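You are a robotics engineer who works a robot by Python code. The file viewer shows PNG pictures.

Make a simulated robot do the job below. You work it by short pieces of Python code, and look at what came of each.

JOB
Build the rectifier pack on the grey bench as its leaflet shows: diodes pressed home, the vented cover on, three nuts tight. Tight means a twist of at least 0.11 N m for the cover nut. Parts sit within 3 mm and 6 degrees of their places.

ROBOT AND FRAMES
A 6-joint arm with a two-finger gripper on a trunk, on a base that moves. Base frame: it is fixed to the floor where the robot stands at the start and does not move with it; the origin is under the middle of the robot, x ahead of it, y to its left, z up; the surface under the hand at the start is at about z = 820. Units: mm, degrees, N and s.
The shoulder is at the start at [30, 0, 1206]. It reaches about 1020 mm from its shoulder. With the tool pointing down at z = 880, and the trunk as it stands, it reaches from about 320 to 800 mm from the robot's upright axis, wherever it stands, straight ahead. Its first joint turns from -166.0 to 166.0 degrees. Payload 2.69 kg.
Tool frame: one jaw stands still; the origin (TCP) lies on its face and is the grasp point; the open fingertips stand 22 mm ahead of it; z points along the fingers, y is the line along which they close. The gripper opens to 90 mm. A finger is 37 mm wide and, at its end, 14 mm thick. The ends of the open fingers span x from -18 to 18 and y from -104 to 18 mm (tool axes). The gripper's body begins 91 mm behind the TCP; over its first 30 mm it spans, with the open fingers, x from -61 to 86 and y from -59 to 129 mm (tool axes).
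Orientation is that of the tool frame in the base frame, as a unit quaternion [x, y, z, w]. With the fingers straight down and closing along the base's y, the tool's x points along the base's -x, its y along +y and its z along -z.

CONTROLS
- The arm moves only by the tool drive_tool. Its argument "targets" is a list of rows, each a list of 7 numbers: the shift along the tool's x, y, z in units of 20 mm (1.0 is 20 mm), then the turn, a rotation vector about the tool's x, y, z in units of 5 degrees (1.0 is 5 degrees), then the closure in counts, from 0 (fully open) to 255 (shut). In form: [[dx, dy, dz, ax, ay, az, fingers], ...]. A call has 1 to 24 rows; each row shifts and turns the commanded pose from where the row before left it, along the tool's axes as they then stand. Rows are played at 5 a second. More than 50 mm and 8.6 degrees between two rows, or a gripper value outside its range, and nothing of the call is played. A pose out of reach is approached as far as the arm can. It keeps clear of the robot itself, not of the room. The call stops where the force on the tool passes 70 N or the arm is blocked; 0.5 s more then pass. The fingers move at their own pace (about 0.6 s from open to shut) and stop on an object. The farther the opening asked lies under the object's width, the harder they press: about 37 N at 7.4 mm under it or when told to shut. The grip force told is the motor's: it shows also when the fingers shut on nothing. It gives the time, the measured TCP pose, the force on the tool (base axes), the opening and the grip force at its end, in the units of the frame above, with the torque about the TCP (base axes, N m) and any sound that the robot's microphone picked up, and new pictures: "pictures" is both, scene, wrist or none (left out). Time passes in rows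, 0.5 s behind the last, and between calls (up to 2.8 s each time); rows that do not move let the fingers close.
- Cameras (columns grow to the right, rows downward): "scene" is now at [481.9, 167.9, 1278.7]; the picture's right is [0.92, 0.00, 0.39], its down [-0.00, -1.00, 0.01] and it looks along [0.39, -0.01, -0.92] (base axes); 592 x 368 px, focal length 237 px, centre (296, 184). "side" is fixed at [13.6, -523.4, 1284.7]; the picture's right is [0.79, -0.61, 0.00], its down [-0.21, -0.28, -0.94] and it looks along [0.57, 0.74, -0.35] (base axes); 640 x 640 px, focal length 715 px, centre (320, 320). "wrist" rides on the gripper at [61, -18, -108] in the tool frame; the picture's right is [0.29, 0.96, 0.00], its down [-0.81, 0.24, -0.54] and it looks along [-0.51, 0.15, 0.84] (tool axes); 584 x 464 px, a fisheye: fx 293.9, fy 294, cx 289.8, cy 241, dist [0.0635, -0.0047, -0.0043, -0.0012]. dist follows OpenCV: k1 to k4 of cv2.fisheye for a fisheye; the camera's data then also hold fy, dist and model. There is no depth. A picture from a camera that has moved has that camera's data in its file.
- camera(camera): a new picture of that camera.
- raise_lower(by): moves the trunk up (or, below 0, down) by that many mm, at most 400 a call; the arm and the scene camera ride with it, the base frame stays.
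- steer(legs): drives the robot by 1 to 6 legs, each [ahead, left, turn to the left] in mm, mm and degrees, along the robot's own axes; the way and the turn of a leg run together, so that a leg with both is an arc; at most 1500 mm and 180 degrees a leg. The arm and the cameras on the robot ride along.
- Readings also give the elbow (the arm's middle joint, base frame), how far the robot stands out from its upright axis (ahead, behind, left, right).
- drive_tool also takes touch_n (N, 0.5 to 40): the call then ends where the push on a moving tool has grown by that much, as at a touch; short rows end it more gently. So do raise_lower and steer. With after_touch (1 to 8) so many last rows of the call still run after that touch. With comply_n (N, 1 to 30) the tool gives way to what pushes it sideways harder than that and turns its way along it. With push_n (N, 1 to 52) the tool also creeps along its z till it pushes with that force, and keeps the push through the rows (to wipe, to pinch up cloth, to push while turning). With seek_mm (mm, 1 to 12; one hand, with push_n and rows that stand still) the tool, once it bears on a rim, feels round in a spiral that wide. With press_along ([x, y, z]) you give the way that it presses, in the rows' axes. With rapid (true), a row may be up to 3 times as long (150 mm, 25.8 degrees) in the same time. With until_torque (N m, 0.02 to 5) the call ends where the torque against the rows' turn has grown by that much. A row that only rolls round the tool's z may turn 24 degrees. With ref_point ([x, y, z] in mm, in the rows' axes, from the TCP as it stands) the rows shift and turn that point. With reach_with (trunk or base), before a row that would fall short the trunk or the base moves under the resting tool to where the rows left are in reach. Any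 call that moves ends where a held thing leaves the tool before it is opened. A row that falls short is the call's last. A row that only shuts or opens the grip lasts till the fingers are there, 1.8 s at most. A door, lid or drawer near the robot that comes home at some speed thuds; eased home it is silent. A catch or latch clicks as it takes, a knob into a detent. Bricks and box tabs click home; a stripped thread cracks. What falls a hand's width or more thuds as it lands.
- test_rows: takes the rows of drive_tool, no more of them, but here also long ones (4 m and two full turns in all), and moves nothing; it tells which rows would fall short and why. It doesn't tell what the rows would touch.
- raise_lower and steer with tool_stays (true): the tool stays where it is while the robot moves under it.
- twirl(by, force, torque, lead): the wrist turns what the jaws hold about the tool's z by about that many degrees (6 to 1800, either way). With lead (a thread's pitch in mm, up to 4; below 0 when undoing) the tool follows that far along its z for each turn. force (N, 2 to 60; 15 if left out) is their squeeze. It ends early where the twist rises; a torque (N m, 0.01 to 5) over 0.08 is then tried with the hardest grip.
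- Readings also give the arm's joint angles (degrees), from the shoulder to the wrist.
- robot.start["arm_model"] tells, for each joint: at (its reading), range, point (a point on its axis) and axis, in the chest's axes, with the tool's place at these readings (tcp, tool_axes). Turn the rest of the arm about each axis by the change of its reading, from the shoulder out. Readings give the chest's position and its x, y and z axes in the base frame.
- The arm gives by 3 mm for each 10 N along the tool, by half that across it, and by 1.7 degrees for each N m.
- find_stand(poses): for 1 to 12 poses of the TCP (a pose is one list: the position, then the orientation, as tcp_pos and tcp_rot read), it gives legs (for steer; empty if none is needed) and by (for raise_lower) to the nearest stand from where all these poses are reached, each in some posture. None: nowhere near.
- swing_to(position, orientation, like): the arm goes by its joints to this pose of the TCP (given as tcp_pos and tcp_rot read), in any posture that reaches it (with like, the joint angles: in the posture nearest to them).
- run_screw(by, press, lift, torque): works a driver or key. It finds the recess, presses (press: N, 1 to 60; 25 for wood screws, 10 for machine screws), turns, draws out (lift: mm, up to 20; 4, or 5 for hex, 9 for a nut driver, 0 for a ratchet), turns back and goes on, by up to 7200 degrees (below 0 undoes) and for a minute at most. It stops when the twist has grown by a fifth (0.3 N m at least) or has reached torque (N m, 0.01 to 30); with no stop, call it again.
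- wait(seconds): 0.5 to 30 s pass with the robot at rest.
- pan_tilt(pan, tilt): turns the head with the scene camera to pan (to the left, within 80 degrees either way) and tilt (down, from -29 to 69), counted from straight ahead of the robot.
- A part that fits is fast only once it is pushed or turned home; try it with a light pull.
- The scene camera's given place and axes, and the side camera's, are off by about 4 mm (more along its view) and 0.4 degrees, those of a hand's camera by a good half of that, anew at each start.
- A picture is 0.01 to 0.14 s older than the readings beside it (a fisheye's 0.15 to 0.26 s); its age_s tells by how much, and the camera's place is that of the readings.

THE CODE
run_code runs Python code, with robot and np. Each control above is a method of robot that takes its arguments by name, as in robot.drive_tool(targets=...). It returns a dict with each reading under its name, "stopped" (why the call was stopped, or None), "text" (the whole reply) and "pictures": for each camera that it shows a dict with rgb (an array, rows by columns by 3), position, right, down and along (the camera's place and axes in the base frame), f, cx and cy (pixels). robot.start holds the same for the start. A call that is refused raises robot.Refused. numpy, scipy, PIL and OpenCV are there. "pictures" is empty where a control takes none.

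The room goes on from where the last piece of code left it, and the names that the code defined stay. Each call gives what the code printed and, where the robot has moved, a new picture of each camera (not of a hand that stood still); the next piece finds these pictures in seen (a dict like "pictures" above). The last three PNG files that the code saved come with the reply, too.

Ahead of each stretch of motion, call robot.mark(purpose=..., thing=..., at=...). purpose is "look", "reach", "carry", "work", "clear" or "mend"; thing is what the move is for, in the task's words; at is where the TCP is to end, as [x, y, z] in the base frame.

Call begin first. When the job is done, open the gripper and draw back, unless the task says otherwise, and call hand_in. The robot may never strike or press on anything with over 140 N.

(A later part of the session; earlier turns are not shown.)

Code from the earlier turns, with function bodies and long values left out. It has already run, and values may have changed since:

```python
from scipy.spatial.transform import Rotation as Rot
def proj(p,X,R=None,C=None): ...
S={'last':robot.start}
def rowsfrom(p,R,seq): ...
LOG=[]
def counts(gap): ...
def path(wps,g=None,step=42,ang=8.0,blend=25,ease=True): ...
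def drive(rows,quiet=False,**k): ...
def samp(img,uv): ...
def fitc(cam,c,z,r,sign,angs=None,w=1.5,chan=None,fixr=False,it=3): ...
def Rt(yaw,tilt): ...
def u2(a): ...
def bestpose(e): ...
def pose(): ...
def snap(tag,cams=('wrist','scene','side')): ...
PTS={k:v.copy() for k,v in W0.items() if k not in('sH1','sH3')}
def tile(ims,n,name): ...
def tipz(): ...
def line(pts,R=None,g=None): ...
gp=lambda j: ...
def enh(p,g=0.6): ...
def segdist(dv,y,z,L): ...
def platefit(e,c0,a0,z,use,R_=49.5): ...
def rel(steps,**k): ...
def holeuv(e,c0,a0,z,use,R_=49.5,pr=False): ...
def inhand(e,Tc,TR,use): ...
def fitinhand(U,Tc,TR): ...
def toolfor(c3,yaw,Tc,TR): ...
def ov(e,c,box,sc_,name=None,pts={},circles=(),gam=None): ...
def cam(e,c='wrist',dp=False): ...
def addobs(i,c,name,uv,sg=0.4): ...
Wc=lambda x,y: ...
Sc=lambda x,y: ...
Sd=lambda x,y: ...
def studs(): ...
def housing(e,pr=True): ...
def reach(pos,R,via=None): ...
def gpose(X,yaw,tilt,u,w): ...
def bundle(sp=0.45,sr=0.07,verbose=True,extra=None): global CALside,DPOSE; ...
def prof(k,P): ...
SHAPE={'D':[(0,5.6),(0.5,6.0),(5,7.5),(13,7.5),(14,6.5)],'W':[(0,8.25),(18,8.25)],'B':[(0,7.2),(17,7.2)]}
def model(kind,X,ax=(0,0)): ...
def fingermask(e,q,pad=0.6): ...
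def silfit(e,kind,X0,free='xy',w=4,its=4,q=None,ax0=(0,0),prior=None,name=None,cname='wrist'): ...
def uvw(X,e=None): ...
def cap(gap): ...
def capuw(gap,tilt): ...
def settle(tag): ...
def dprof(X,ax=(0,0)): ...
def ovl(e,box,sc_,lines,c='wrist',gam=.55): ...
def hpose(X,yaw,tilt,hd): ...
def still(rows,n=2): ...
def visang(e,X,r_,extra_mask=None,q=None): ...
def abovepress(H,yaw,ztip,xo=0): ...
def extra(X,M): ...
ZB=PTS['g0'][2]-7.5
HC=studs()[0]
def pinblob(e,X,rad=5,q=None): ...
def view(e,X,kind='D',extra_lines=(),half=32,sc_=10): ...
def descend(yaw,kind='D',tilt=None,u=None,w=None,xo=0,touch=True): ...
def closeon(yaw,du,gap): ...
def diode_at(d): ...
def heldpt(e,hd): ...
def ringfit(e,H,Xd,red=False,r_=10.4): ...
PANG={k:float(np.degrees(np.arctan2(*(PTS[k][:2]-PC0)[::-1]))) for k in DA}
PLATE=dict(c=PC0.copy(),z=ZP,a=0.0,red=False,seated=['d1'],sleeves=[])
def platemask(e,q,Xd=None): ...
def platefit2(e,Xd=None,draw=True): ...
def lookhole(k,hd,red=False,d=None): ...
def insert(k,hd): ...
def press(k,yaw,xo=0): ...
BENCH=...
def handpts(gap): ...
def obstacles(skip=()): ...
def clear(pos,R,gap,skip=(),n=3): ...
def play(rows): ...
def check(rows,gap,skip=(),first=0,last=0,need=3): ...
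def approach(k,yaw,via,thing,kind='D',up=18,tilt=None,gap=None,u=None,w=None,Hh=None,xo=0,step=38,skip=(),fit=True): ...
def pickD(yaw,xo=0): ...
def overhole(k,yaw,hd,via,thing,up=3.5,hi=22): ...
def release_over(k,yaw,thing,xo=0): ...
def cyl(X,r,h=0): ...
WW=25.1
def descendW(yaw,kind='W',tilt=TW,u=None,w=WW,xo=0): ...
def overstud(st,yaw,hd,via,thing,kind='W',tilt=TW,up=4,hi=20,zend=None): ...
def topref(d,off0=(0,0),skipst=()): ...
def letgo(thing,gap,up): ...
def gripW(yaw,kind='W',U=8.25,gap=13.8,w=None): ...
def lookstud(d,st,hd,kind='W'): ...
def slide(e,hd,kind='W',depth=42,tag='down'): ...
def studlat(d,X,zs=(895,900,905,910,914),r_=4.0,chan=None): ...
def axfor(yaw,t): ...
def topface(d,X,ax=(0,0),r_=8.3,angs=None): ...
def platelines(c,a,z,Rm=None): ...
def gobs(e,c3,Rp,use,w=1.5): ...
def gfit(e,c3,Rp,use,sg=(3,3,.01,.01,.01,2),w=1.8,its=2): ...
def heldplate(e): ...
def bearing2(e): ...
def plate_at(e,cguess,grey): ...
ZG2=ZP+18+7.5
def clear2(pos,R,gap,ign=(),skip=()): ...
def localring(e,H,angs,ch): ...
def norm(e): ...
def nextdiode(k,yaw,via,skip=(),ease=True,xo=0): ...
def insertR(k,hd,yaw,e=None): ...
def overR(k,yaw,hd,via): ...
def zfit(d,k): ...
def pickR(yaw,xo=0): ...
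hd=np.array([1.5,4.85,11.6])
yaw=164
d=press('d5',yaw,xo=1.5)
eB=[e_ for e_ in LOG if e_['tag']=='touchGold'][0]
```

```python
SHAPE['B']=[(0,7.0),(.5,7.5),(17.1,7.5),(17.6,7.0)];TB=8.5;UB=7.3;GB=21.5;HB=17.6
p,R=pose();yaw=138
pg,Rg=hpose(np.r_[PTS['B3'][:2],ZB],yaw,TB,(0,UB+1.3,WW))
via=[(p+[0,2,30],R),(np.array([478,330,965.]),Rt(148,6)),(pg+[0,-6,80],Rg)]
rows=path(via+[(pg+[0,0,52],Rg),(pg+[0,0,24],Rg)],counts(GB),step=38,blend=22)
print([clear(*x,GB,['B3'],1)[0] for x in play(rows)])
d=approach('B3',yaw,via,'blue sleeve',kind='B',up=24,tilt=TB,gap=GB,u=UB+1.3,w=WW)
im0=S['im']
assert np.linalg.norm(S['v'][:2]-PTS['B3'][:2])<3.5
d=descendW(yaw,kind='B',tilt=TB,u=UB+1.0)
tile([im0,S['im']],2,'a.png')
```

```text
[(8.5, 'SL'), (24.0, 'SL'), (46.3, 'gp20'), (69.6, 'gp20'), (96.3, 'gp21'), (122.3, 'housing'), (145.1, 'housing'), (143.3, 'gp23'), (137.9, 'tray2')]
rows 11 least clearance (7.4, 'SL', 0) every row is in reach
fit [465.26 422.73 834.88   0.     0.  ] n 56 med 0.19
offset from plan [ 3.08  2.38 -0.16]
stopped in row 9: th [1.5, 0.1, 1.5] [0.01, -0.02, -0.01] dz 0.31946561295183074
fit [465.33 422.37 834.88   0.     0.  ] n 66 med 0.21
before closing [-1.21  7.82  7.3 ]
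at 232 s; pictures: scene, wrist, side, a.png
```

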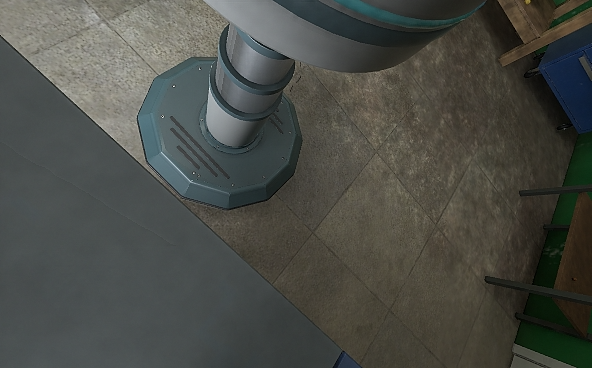

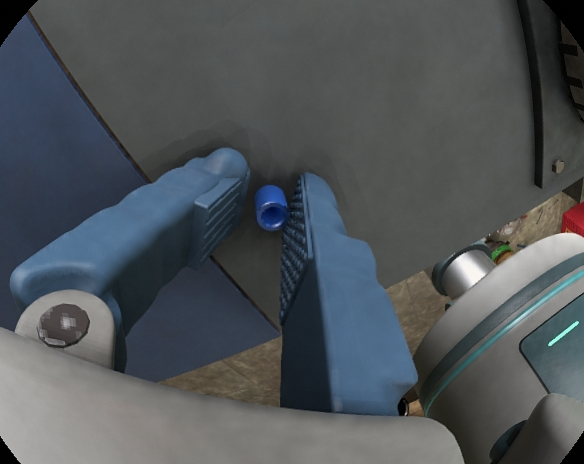

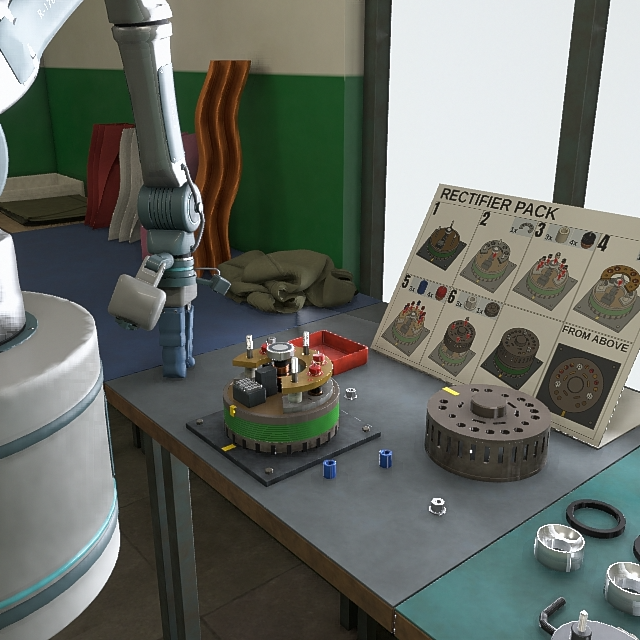

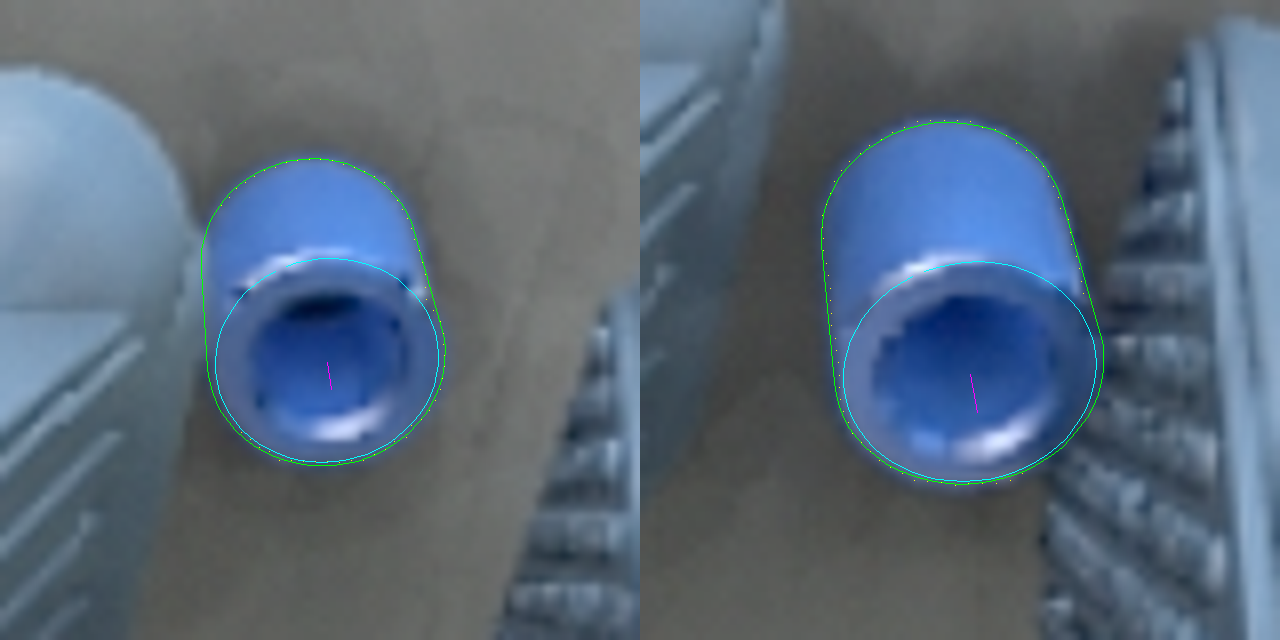

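```python
def gripB(yaw):
    hx=uvw(S['v']);du=hx[1]-UB-0.35;assert -1.3<du<2.5
    d=closeon(yaw,max(du,0),12.0);hd=np.array([hx[0],UB,hx[2]-0.3])
    v=silfit(d,'B',heldpt(d,hd),free='all',w=1.6,prior=[1,1,.4,4,4]);hd=uvw(v);print('in hand',hd);S['im'].save('b.png')
    assert d['r']['grasp_force']>8 and abs(v[3])<4 and abs(v[4])<4
    return d,hd
def lookstudB(d,st,hd):
    Hh=HB
    v=silfit(d,'B',heldpt(d,hd),free='all',w=1.6,prior=[1,1,.4,4,4]);print('in hand',uvw(v));im1=S['im']
    o=topref(d,(0,0));o=topref(d,o);X=PTS[st]+[*o,0];bot=v[:3]-Hh*Rot.from_rotvec(np.radians([v[3]/2,v[4]/2,0])).apply([0,0,1]);print('stud - bottom',X-bot)
    print(studlat(d,X,zs=(916,919,922,925)))
    c=proj(cam(d),X-[0,0,8])[0].astype(int)
    tile([im1,ovl(d,(c[0]-40,c[1]-40,c[0]+40,c[1]+40),8,[cyl(X,4),cyl(X,4.55,942.7-ZG2),cyl(X,4,15),cyl(bot,4.5)],gam=.8)],2,'a.png');return X-bot
d,hd=gripB(yaw);del BENCH['B3']
p,R=pose();yaw=130
d=overstud('SL',yaw,hd,lambda pg,Rg:[(p+[0,-2,50],R),(np.array([463,340,965.]),R),(np.array([466,245,pg[2]+22]),Rg)],'blue sleeve',kind='B',tilt=TB,up=4.5,zend=951)
e=lookstudB(d,'SL',hd)
```

```text
gap 14.8 grip 10.6 [-0.7, 0.3, 0.3] None
fit [464.6  421.62 835.43  -3.06   0.82] n 34 med 0.09
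in hand [-1.14  7.33  7.02]
rows 12 least clearance (8.3, 'SL', 9) every row is in reach
None 14.8 [-3.6, 26.3, 0.0, 135.1, -12.3, 25.7, -115.4]
fit [472.38 214.61 965.78  -4.13   1.1 ] n 35 med 0.09
in hand [-1.14  7.51  7.05]
bearing [-0.55  1.27] 14.68 0.06 72
bearing [-0.6   1.27] 9.51 0.05 72
bearing [-0.56  1.27] 14.68 0.05 72
bearing [-0.59  1.27] 9.51 0.05 72
stud - bottom [-0.69  2.06 -5.54]
(array([ 0.42,  0.91, -0.  ]), [(916, np.float64(-3.1), np.float64(2.15)), (919, np.float64(-3.15), np.float64(3.5)), (922, np.float64(-3.4), np.float64(6.0)), (925, np.float64(-3.7), np.float64(6.0))])
at 236 s; pictures: scene, wrist, side, b.png, a.png
```

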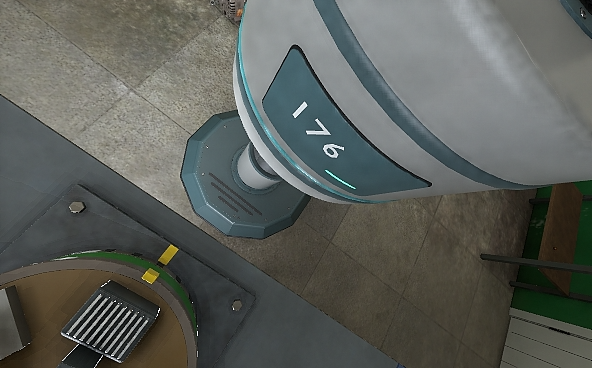

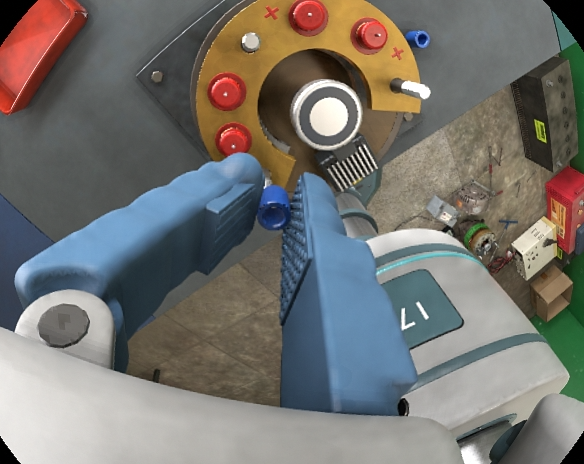

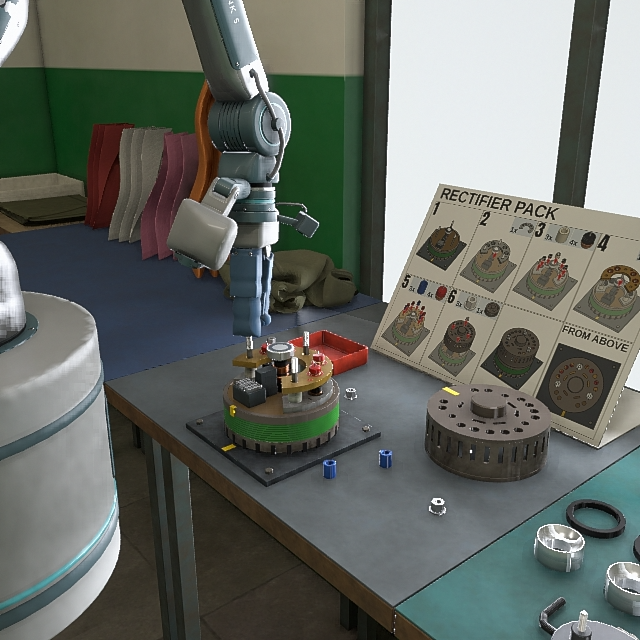

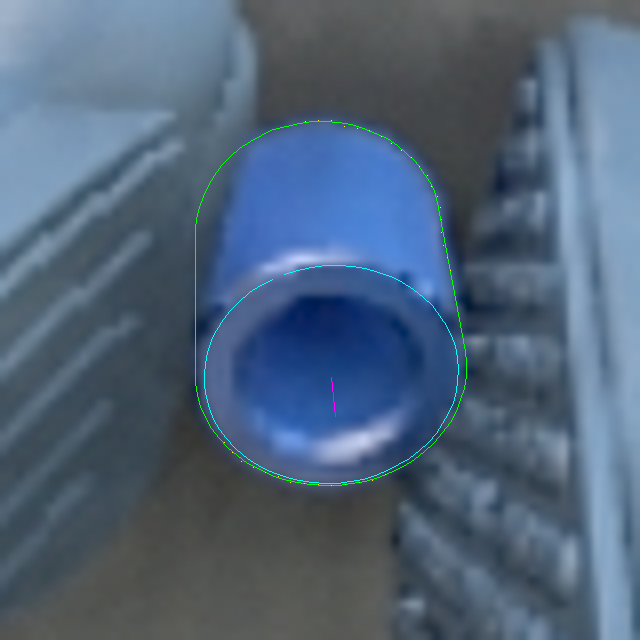

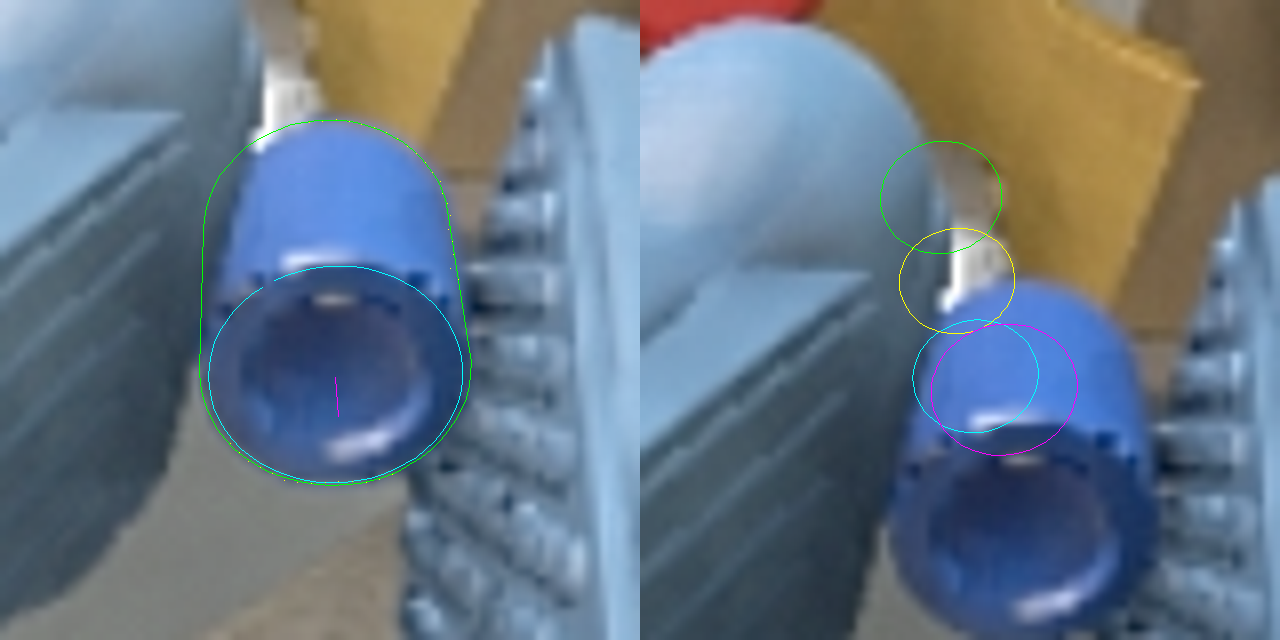

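```python
eA=[e_ for e_ in LOG if e_['tag']=='at'][-1]
def lean(e,X,kind,mask_gap=None):
    e2=dict(e);e2['r']=dict(e['r'],finger_gap=mask_gap or e['r']['finger_gap'])
    v=silfit(e2,kind,X,free='all',w=1.4,prior=[1,1,.4,6,6]);ax=Rot.from_rotvec(np.radians([v[3],v[4],0])).apply([0,0,1]);Hh=SHAPE[kind][-1][0]
    a=uvw(v[:3],e);b_=uvw(v[:3]-Hh*ax,e);print('   top',a,'bottom',b_,'lean',np.degrees((a-b_)[:2]/Hh));return v
for r_,Hh in((7.5,17.6),(7.6,18)):
    SHAPE['B']=[(0,r_-.5),(.5,r_),(Hh-.5,r_),(Hh,r_-.5)]
    lean(eA,np.r_[465.33,422.37,ZB+Hh],'B');lean(eA,np.r_[465.33,422.37,ZB+Hh],'B',15.5);v=lean(d,heldpt(d,hd)+[0,0,Hh-17.6],'B')
```

```text
fit [463.54 422.8  832.95  -0.78  -4.47] n 68 med 0.12
   top [-2.84  6.95  9.22] bottom [-1.66  7.68 26.77] lean [-3.85 -2.4 ]
fit [465.1  422.38 834.88   0.42  -1.73] n 37 med 0.11
   top [-1.4   7.67  7.3 ] bottom [-1.09  8.12 24.89] lean [-1.01 -1.46]
fit [472.36 214.61 965.77  -4.11   1.01] n 35 med 0.09
   top [-1.15  7.5   7.05] bottom [-0.39  6.45 24.61] lean [-2.47  3.43]
fit [462.14 423.3  830.62  -1.17  -4.88] n 70 med 0.12
   top [-4.22  6.39 11.55] bottom [-2.83  7.13 29.48] lean [-4.41 -2.37]
fit [465.6  422.27 835.15   1.22   0.68] n 37 med 0.11
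   top [-0.95  7.93  7.03] bottom [-1.36  8.07 25.02] lean [ 1.32 -0.46]
fit [472.88 214.36 966.09  -2.66   3.38] n 35 med 0.12
   top [-0.63  7.73  6.74] bottom [-0.68  6.38 24.69] lean [0.17 4.29]
at 236 s; pictures: none, as the robot has not moved
```

```python
SHAPE['B']=[(0,7.05),(.5,7.55),(17.3,7.55),(17.8,7.05)];HB=17.8
def slideB(d,bot_hd,X,lean_deg,zend,tag):
    p,R=bestpose(d);Xb=heldpt(d,bot_hd);Tb=R.inv().apply(Xb-p);R2=R*Rot.from_euler('x',lean_deg,degrees=True);g=S['g'];print('shift',(X-Xb))
    zs=[Xb[2]-0.5,Xb[2]-1.5]+list(np.arange(Xb[2]-3,938,-1.5));zs+=list(np.linspace(zs[-1],zend,5)[1:])
    seq=[(np.r_[X[:2],z]-R2.apply(Tb),R2,g) for z in zs]
    r=drive(still(rowsfrom(p,R,seq)),touch_n=3,quiet=True);e=snap(tag);p2,R3=bestpose(e);print(r['stopped'] and r['stopped'][:18],r['contact_force'],r['finger_gap'],'foot at',p2+R3.apply(Tb))
    c=proj(cam(e),p2+R3.apply(Tb)+[0,0,12])[0].astype(int);ov(e,'wrist',(c[0]-64,c[1]-64,c[0]+64,c[1]+64),5,name='a.png',gam=.7);return r,e
print(np.degrees(np.arccos(-(pose()[1]*Rot.from_euler('x',4.5,degrees=True)).apply([0,0,1])[2])))
r,d=slideB(d,(-0.6,6.2,24.65),PTS['SL']+[-0.57,1.27,0],4.5,ZG2+14,'downBSL')
```

```text
4.085496190385905
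shift [-0.21  2.68 -5.53]
stopped in row 12: [1.4, -0.5, 1.6] 14.8 foot at [471.77 216.35 930.33]
at 238 s; pictures: scene, wrist, side, a.png
```

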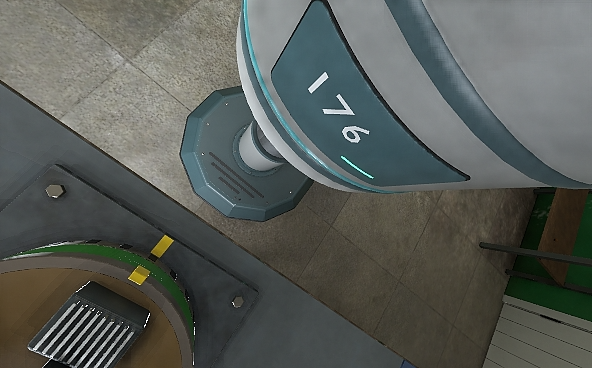

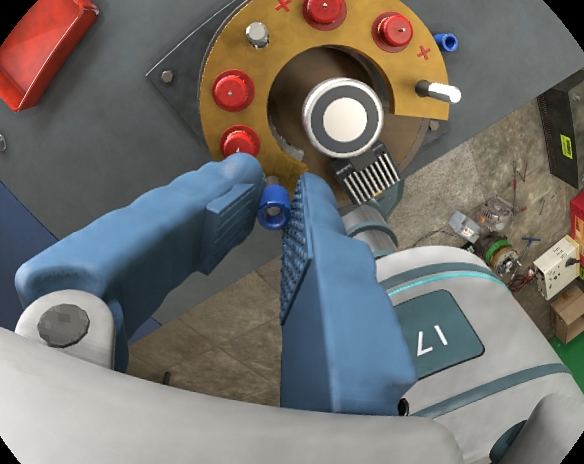

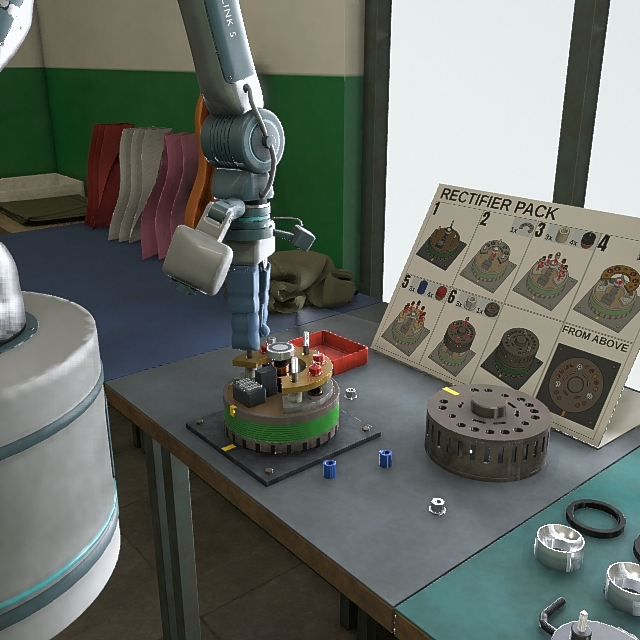

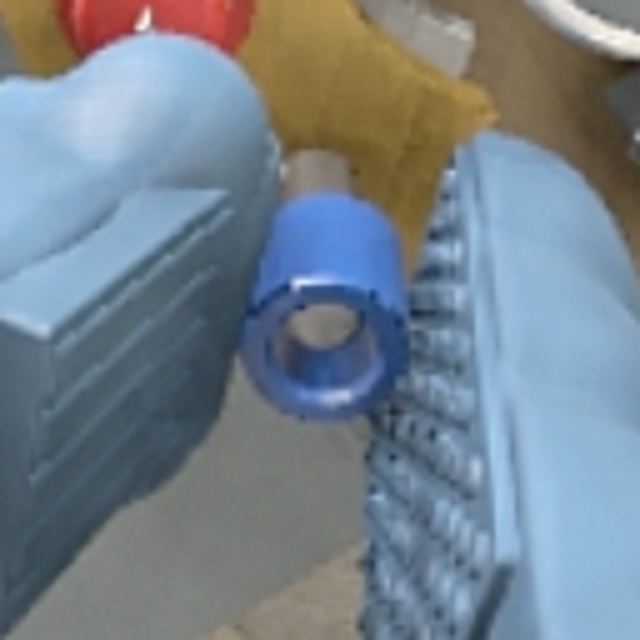

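```python
letgo('blue sleeve',GB,30)
d=snap('letBSL');c=proj(cam(d),PTS['SL']-[0,0,20])[0].astype(int);imA=ovl(d,(c[0]-40,c[1]-40,c[0]+40,c[1]+40),8,[cyl(np.r_[PTS['SL'][:2],ZG2+HB],7.5)],gam=.8)
S['more']['slSL']=(PTS['SL'][:2],7.5,ZG2,ZG2+HB)
p,R=pose();yaw=128;TB=7
pg,Rg=hpose(np.r_[PTS['B2'][:2],ZB],yaw,TB,(0,UB+1.3,WW))
via=[(p+[0,0,38],R),(np.array([520,85,985.]),Rg),(pg+[0,0,115],Rg)]
rows=path(via+[(pg+[0,0,52],Rg),(pg+[0,0,24],Rg)],counts(GB),step=38,blend=22)
print([clear(*x,GB,['B2'],1)[0] for x in play(rows)]);print(clear(pg,Rg,GB,['B2']));imA.save('a.png')
```

```text
opened 21.1 []
[(10.6, 'SL'), (26.4, 'SL'), (25.9, 'bearing'), (21.3, 'SR'), (35.5, 'SR'), (50.1, 'gp6'), (61.2, 'gp5'), (41.8, 'cover'), (29.7, 'cover'), (28.3, 'cover')]
[(27.3, 'cover'), (38.1, 'B1'), (50.3, 'knob')]
at 239 s; pictures: scene, wrist, side, a.png
```

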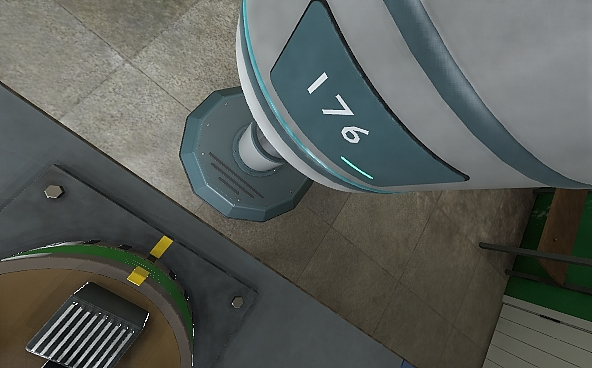

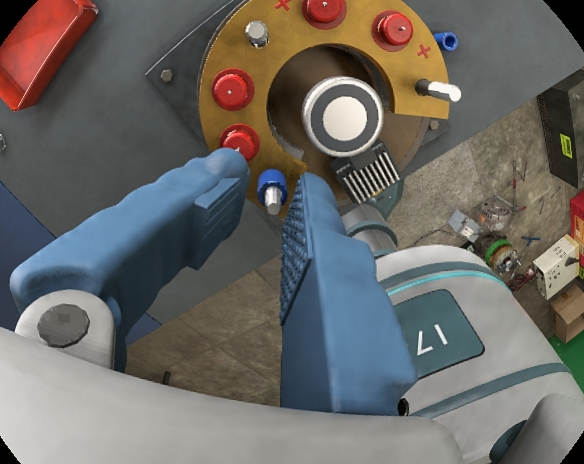

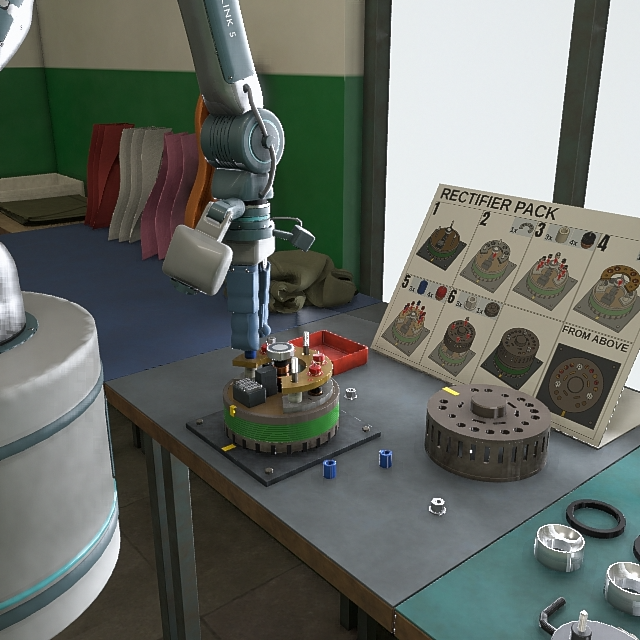

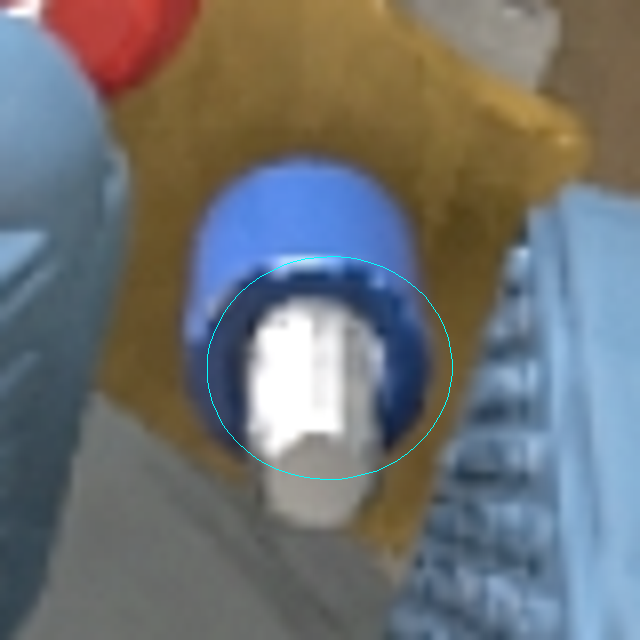

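```python
UB=7.5
d=approach('B2',yaw,via,'blue sleeve',kind='B',up=24,tilt=TB,gap=GB,u=UB+1.3,w=WW,skip=('SL',))
im0=S['im']
assert np.linalg.norm(S['v'][:2]-PTS['B2'][:2])<3.5
d=descendW(yaw,kind='B',tilt=TB,u=UB+1.0)
tile([im0,S['im']],2,'a.png')
```

```text
rows 12 least clearance (7.0, 'slSL', 0) every row is in reach
fit [540.79  25.35 835.08   0.     0.  ] n 69 med 0.29
offset from plan [-0.93 -0.95  0.15]
stopped in row 9: th [-0.2, -0.6, 0.9] [0.02, 0.01, -0.02] dz -2.08053438704826
fit [541.26  25.06 835.08   0.     0.  ] n 70 med 0.3
before closing [0.05 8.79 6.49]
at 245 s; pictures: scene, wrist, side, a.png
```

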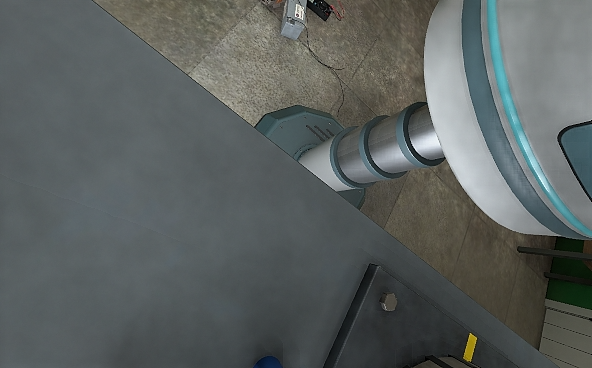

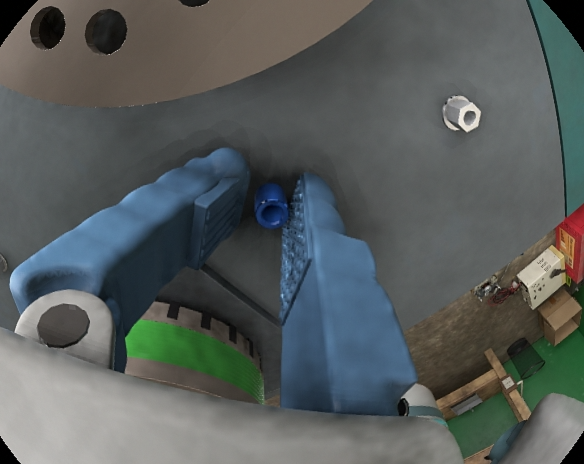

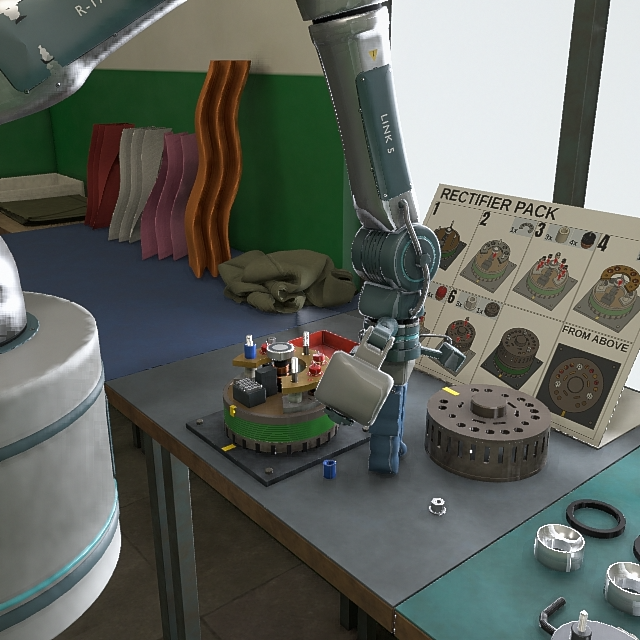

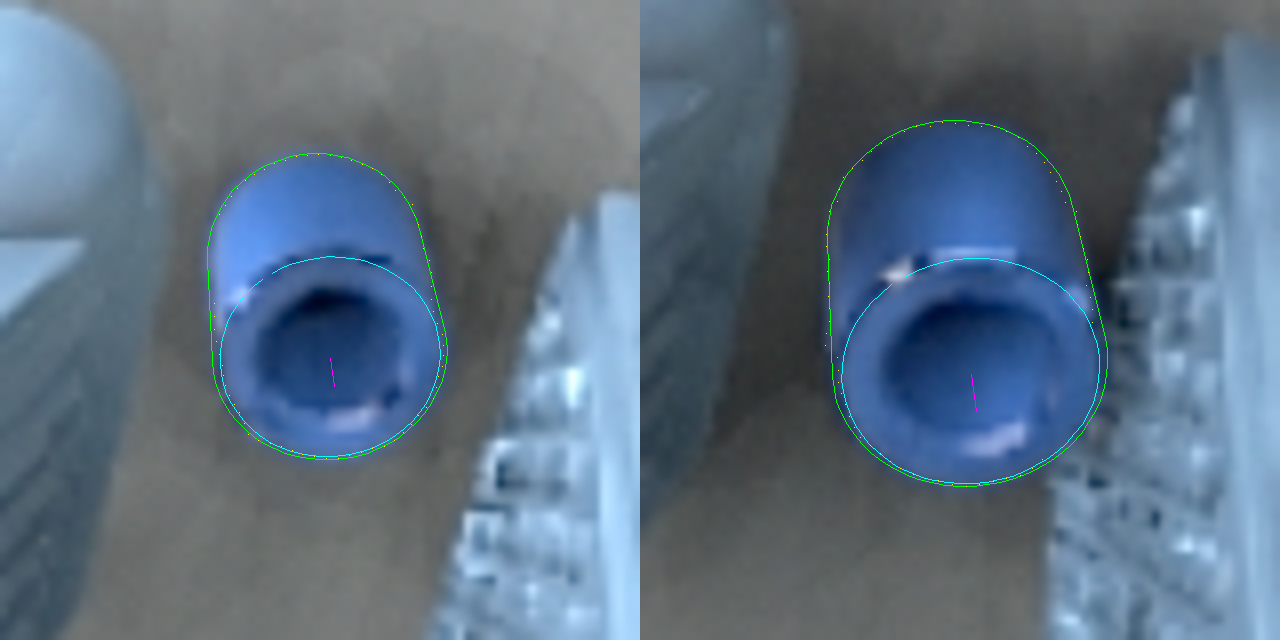

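```python
def gripB2(yaw):
    hx=uvw(S['v']);du=hx[1]-UB-0.35;assert -1.3<du<2.5
    d=closeon(yaw,max(du,0),12.0);hd=np.array([hx[0],UB,6.9])
    v=lean(d,heldpt(d,hd),'B');S['im'].save('b.png');ax=Rot.from_rotvec(np.radians([v[3],v[4],0])).apply([0,0,1])
    ln=np.degrees(ax@u2(yaw-90))+0.7;assert d['r']['grasp_force']>6.5 and -3<ln<9,ln
    p,R=bestpose(d);Tt=R.inv().apply(v[:3]-p);t2=TB-ln;hd2=uvw_tool(Tt,t2);print('lean',ln,'hd',hd2);return d,hd2,t2
def uvw_tool(T,t):
    t=np.radians(t);return np.array([T[0],-T[1]*np.cos(t)-T[2]*np.sin(t),-T[1]*np.sin(t)+T[2]*np.cos(t)])
d,hd,t2=gripB2(yaw);del BENCH['B2']
p,R=pose();yaw=106
d=overstud('SF',yaw,hd,lambda pg,Rg:[(p+[0,0,55],R),(np.array([538,45,975.]),Rt(122,t2)),(np.array([531,150,pg[2]+22]),Rg)],'blue sleeve',kind='B',tilt=t2,up=4.5,zend=951)
e=lookstudB(d,'SF',hd);v=lean(d,heldpt(d,hd),'B')
```

```text
gap 14.6 grip 14.5 [-0.8, -1.1, 0.2] None
fit [541.3   25.68 834.9    0.94   0.95] n 33 med 0.17
   top [-0.2   7.78  6.9 ] bottom [-0.61  7.73 24.7 ] lean [1.32 0.17]
lean 0.8703776528221209 hd [-0.17  7.88  6.79]
rows 12 least clearance (7.8, 'SF', 9) every row is in reach
None 14.6 [3.2, 30.8, 0.0, 125.2, -4.8, 29.7, -104.9]
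fit [535.98 179.52 963.69   0.36  -0.74] n 33 med 0.11
in hand [-0.2   7.95  6.83]
bearing [ 0.45 -0.23] 14.68 0.1 47
bearing [ 0.53 -0.09] 9.58 0.05 54
bearing [ 0.45 -0.21] 14.69 0.1 47
bearing [ 0.54 -0.08] 9.58 0.05 53
stud - bottom [ 1.31 -1.   -3.16]
(array([ 0.8 ,  0.61, -0.  ]), [(916, np.float64(-2.75), np.float64(2.3)), (919, np.float64(-2.25), np.float64(2.35)), (922, np.float64(-2.0), np.float64(2.4)), (925, np.float64(-3.85), np.float64(2.5))])
fit [535.98 179.54 963.69   0.32  -0.77] n 33 med 0.1
   top [-0.21  7.95  6.83] bottom [-0.24  8.21 24.63] lean [ 0.1  -0.83]
at 250 s; pictures: scene, wrist, side, b.png, a.png
```

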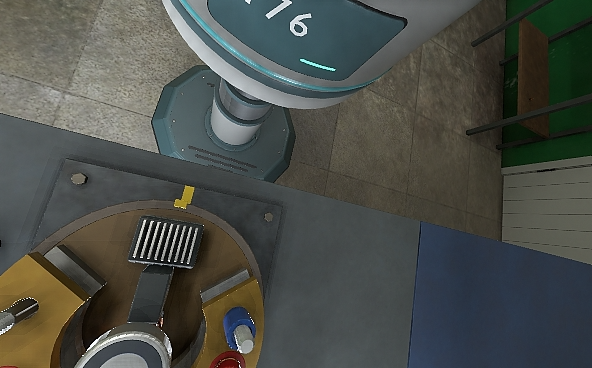

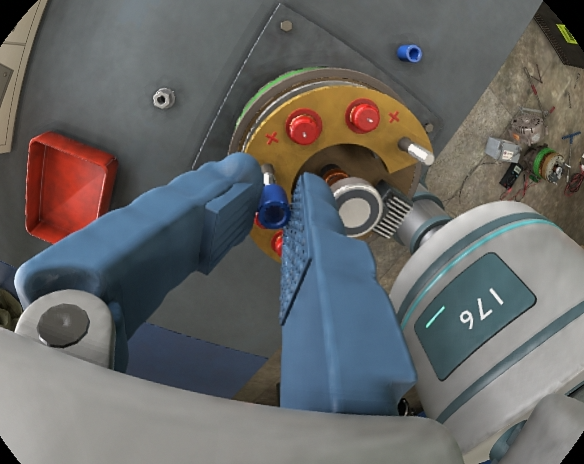

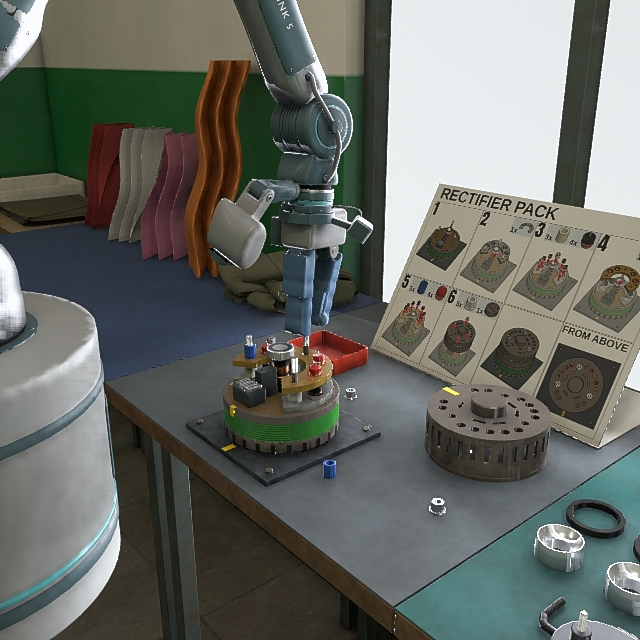

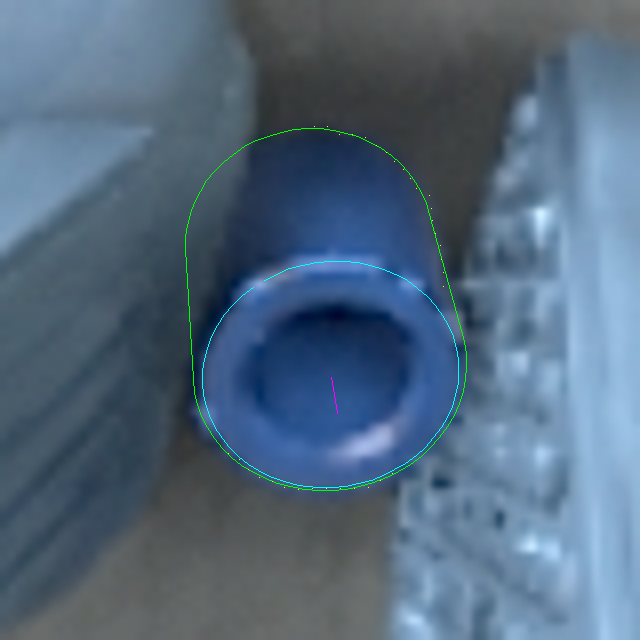

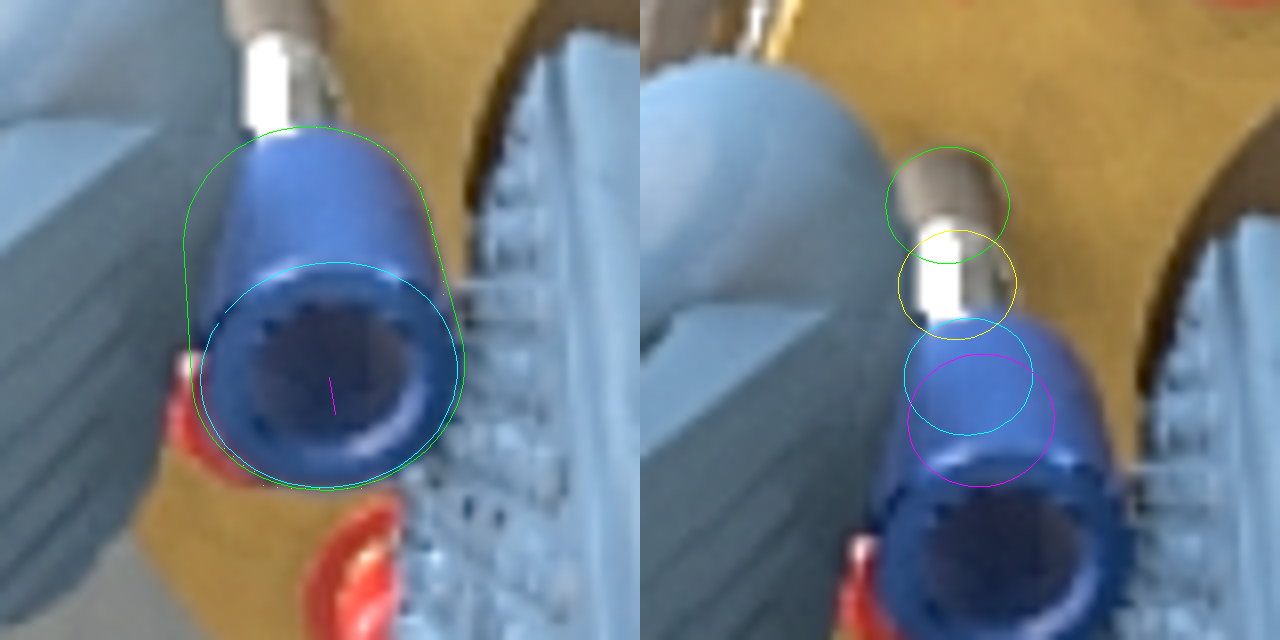

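```python
r,d=slideB(d,(-0.22,8.0,24.63),PTS['SF']+[0.5,-0.15,0],0,ZG2+14,'downBSF')
```

```text
shift [ 1.39 -0.98 -3.17]
None [0.3, 1.2, -0.2] 14.6 foot at [537.96 178.35 926.34]
at 253 s; pictures: scene, wrist, side, a.png
```

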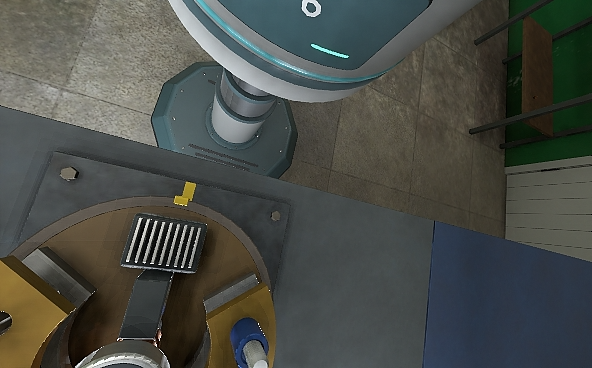

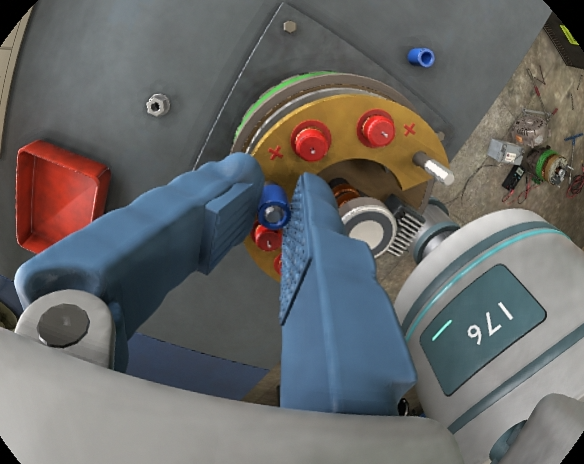

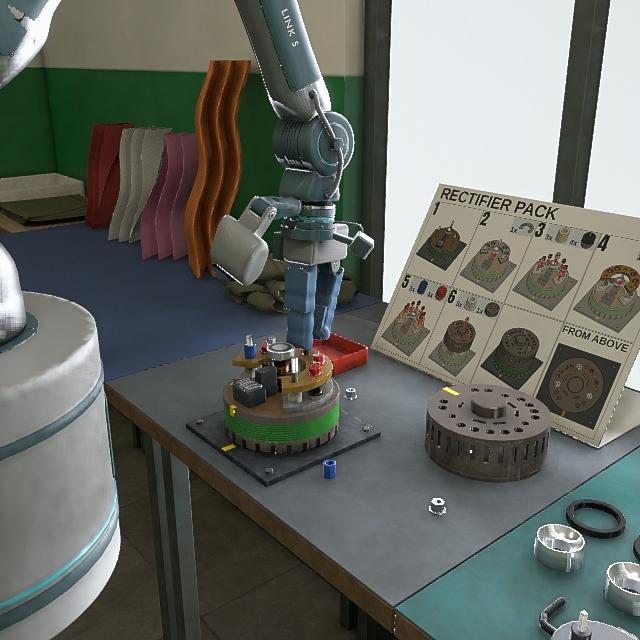

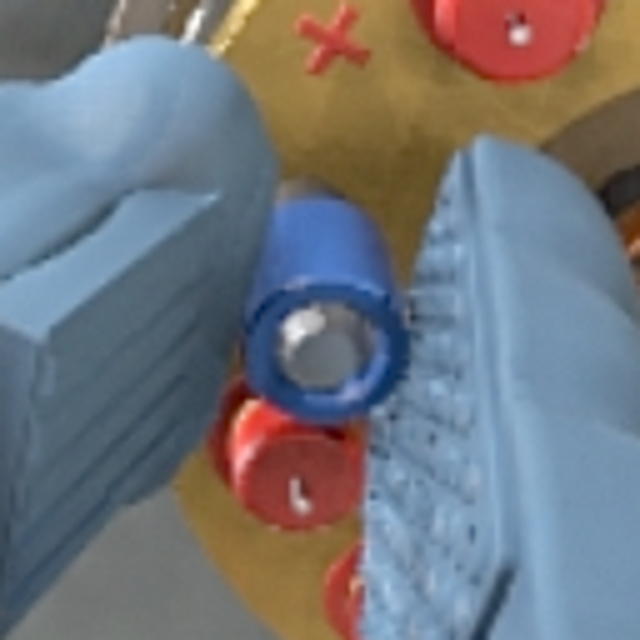

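```python
letgo('blue sleeve',GB,30)
S['more']['slSF']=(PTS['SF'][:2],7.5,ZG2,ZG2+HB)
p,R=pose();yaw=84
pg,Rg=hpose(np.r_[PTS['B1'][:2],ZB],yaw,TB,(0,UB+1.3,WW))
via=[(p+[0,0,40],R),(np.array([482,75,982.]),Rt(88,TB)),(pg+[0,-2,105],Rg)]
rows=path(via+[(pg+[0,0,52],Rg),(pg+[0,0,24],Rg)],counts(GB),step=38,blend=22)
print([clear(*x,GB,['B1'],1)[0] for x in play(rows)]);print(clear(pg,Rg,GB,['B1']))
d=approach('B1',yaw,via,'blue sleeve',kind='B',up=24,tilt=TB,gap=GB,u=UB+1.3,w=WW,skip=('SF',))
im0=S['im']
assert np.linalg.norm(S['v'][:2]-PTS['B1'][:2])<3.5
d=descendW(yaw,kind='B',tilt=TB,u=UB+1.2)
tile([im0,S['im']],2,'a.png')
```

```text
opened 21.7 []
[(7.8, 'SF'), (26.8, 'SF'), (25.2, 'SR'), (18.0, 'SR'), (28.9, 'SR'), (37.3, 'gp1'), (32.7, 'housing'), (25.8, 'housing'), (25.8, 'housing')]
[(25.8, 'housing'), (33.1, 'gp2'), (33.5, 'gp3')]
rows 11 least clearance (4.4, 'slSF', 0) every row is in reach
fit [473.14  48.52 835.08   0.     0.  ] n 61 med 0.21
offset from plan [-1.09  0.75 -0.29]
stopped in row 9: th [-0.2, -0.8, 0.5] [-0.01, -0.01, -0.02] dz -0.6805343870481693
fit [473.31  47.16 835.08   0.     0.  ] n 68 med 0.2
before closing [1.48 8.49 6.47]
at 259 s; pictures: scene, wrist, side, a.png
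```

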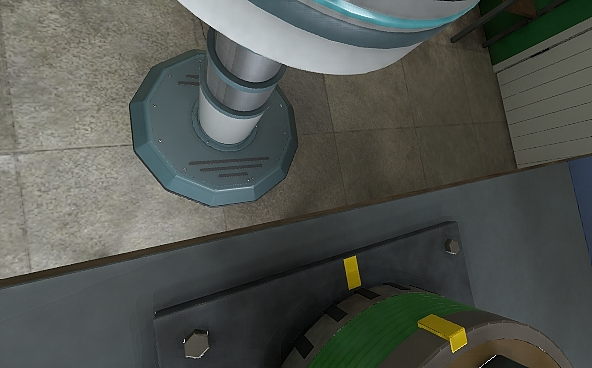

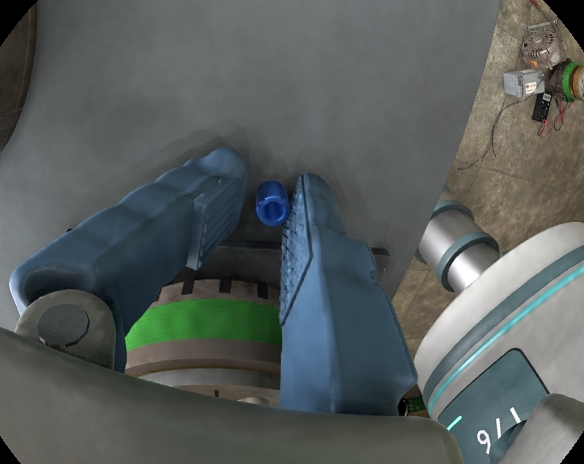

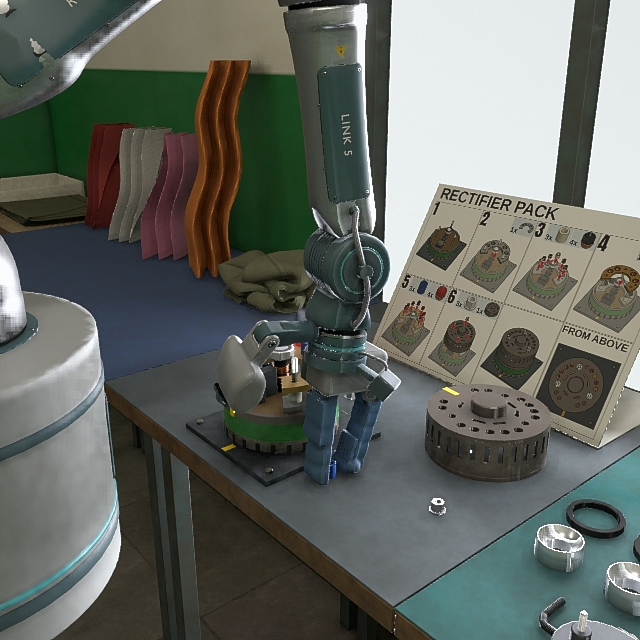

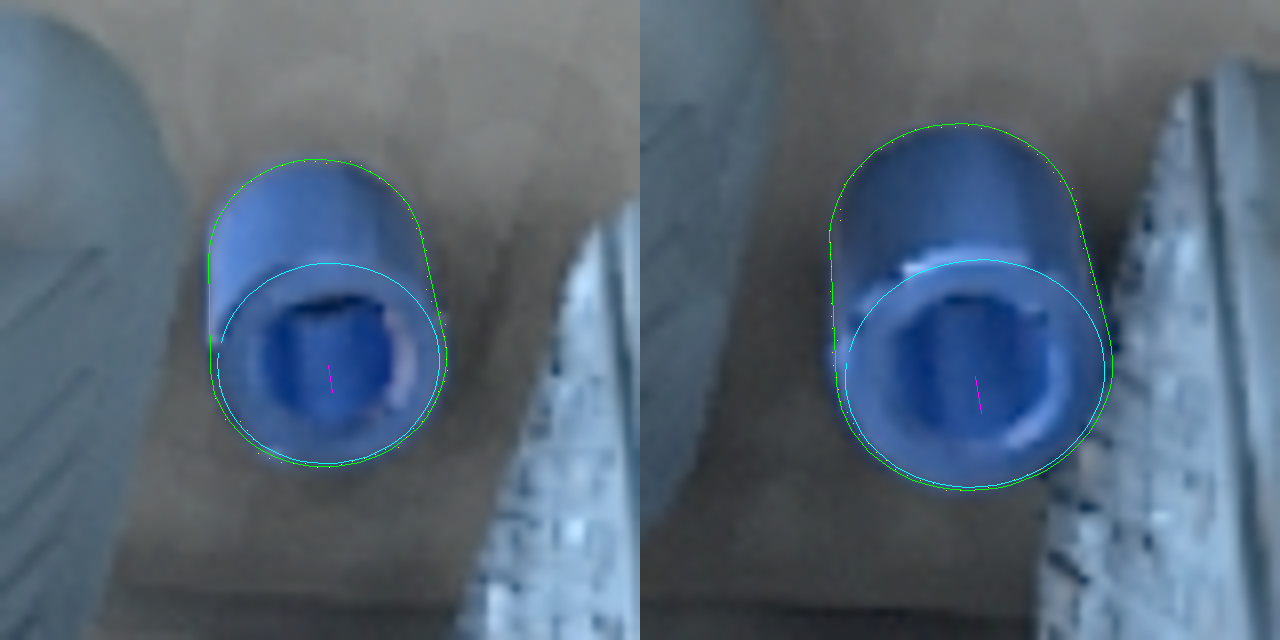

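```python
UB=7.7
d,hd,t2=gripB2(yaw);del BENCH['B1']
p,R=pose()
d=overstud('SR',yaw,hd,lambda pg,Rg:[(p+[0,-1,55],R),(np.array([465,52,978.]),Rg),(np.array([467,98,pg[2]+22]),Rg)],'blue sleeve',kind='B',tilt=t2,up=4.5,zend=951)
e=lookstudB(d,'SR',hd);v=lean(d,heldpt(d,hd),'B')
q=cam(d);f=fitc(q,PTS['SR'][:2],ZG2,4.55,1,np.arange(180,350,5),w=2,fixr=True);print('hole',f[0]-PTS['SR'][:2],f[1:])
```

```text
gap 13.9 grip 8.8 [0.5, 0.0, 1.0] None
fit [473.1   48.05 835.41   0.69   2.04] n 31 med 0.12
   top [0.64 7.6  6.86] bottom [ 0.49  6.95 24.64] lean [0.48 2.1 ]
lean 2.7978751703725164 hd [0.66 7.92 6.49]
rows 10 least clearance (6.9, 'SR', 7) every row is in reach
None 13.9 [13.8, 26.4, 0.0, 134.9, -1.5, 22.8, -96.4]
fit [474.98 120.46 965.2    0.04  -0.54] n 30 med 0.09
in hand [0.59 8.12 6.49]
bearing [0.8 0.9] 14.8 0.1 48
bearing [0.63 1.01] 9.65 0.1 44
bearing [0.79 0.92] 14.8 0.1 49
bearing [0.58 1.2 ] 9.5 0.11 45
stud - bottom [ 0.9   0.06 -4.69]
(array([ 0.98,  0.2 , -0.  ]), [(916, np.float64(-4.3), np.float64(3.1)), (919, np.float64(-5.05), np.float64(3.15)), (922, np.float64(-4.2), np.float64(3.15)), (925, np.float64(-4.0), np.float64(3.15))])
fit [474.98 120.46 965.2    0.02  -0.55] n 30 med 0.1
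   top [0.58 8.12 6.49] bottom [ 0.56  8.29 24.29] lean [ 0.08 -0.55]
hole [0.6  0.89] (4.55, np.float64(0.14534765307926367), 34)
at 262 s; pictures: scene, wrist, side, b.png, a.png
```

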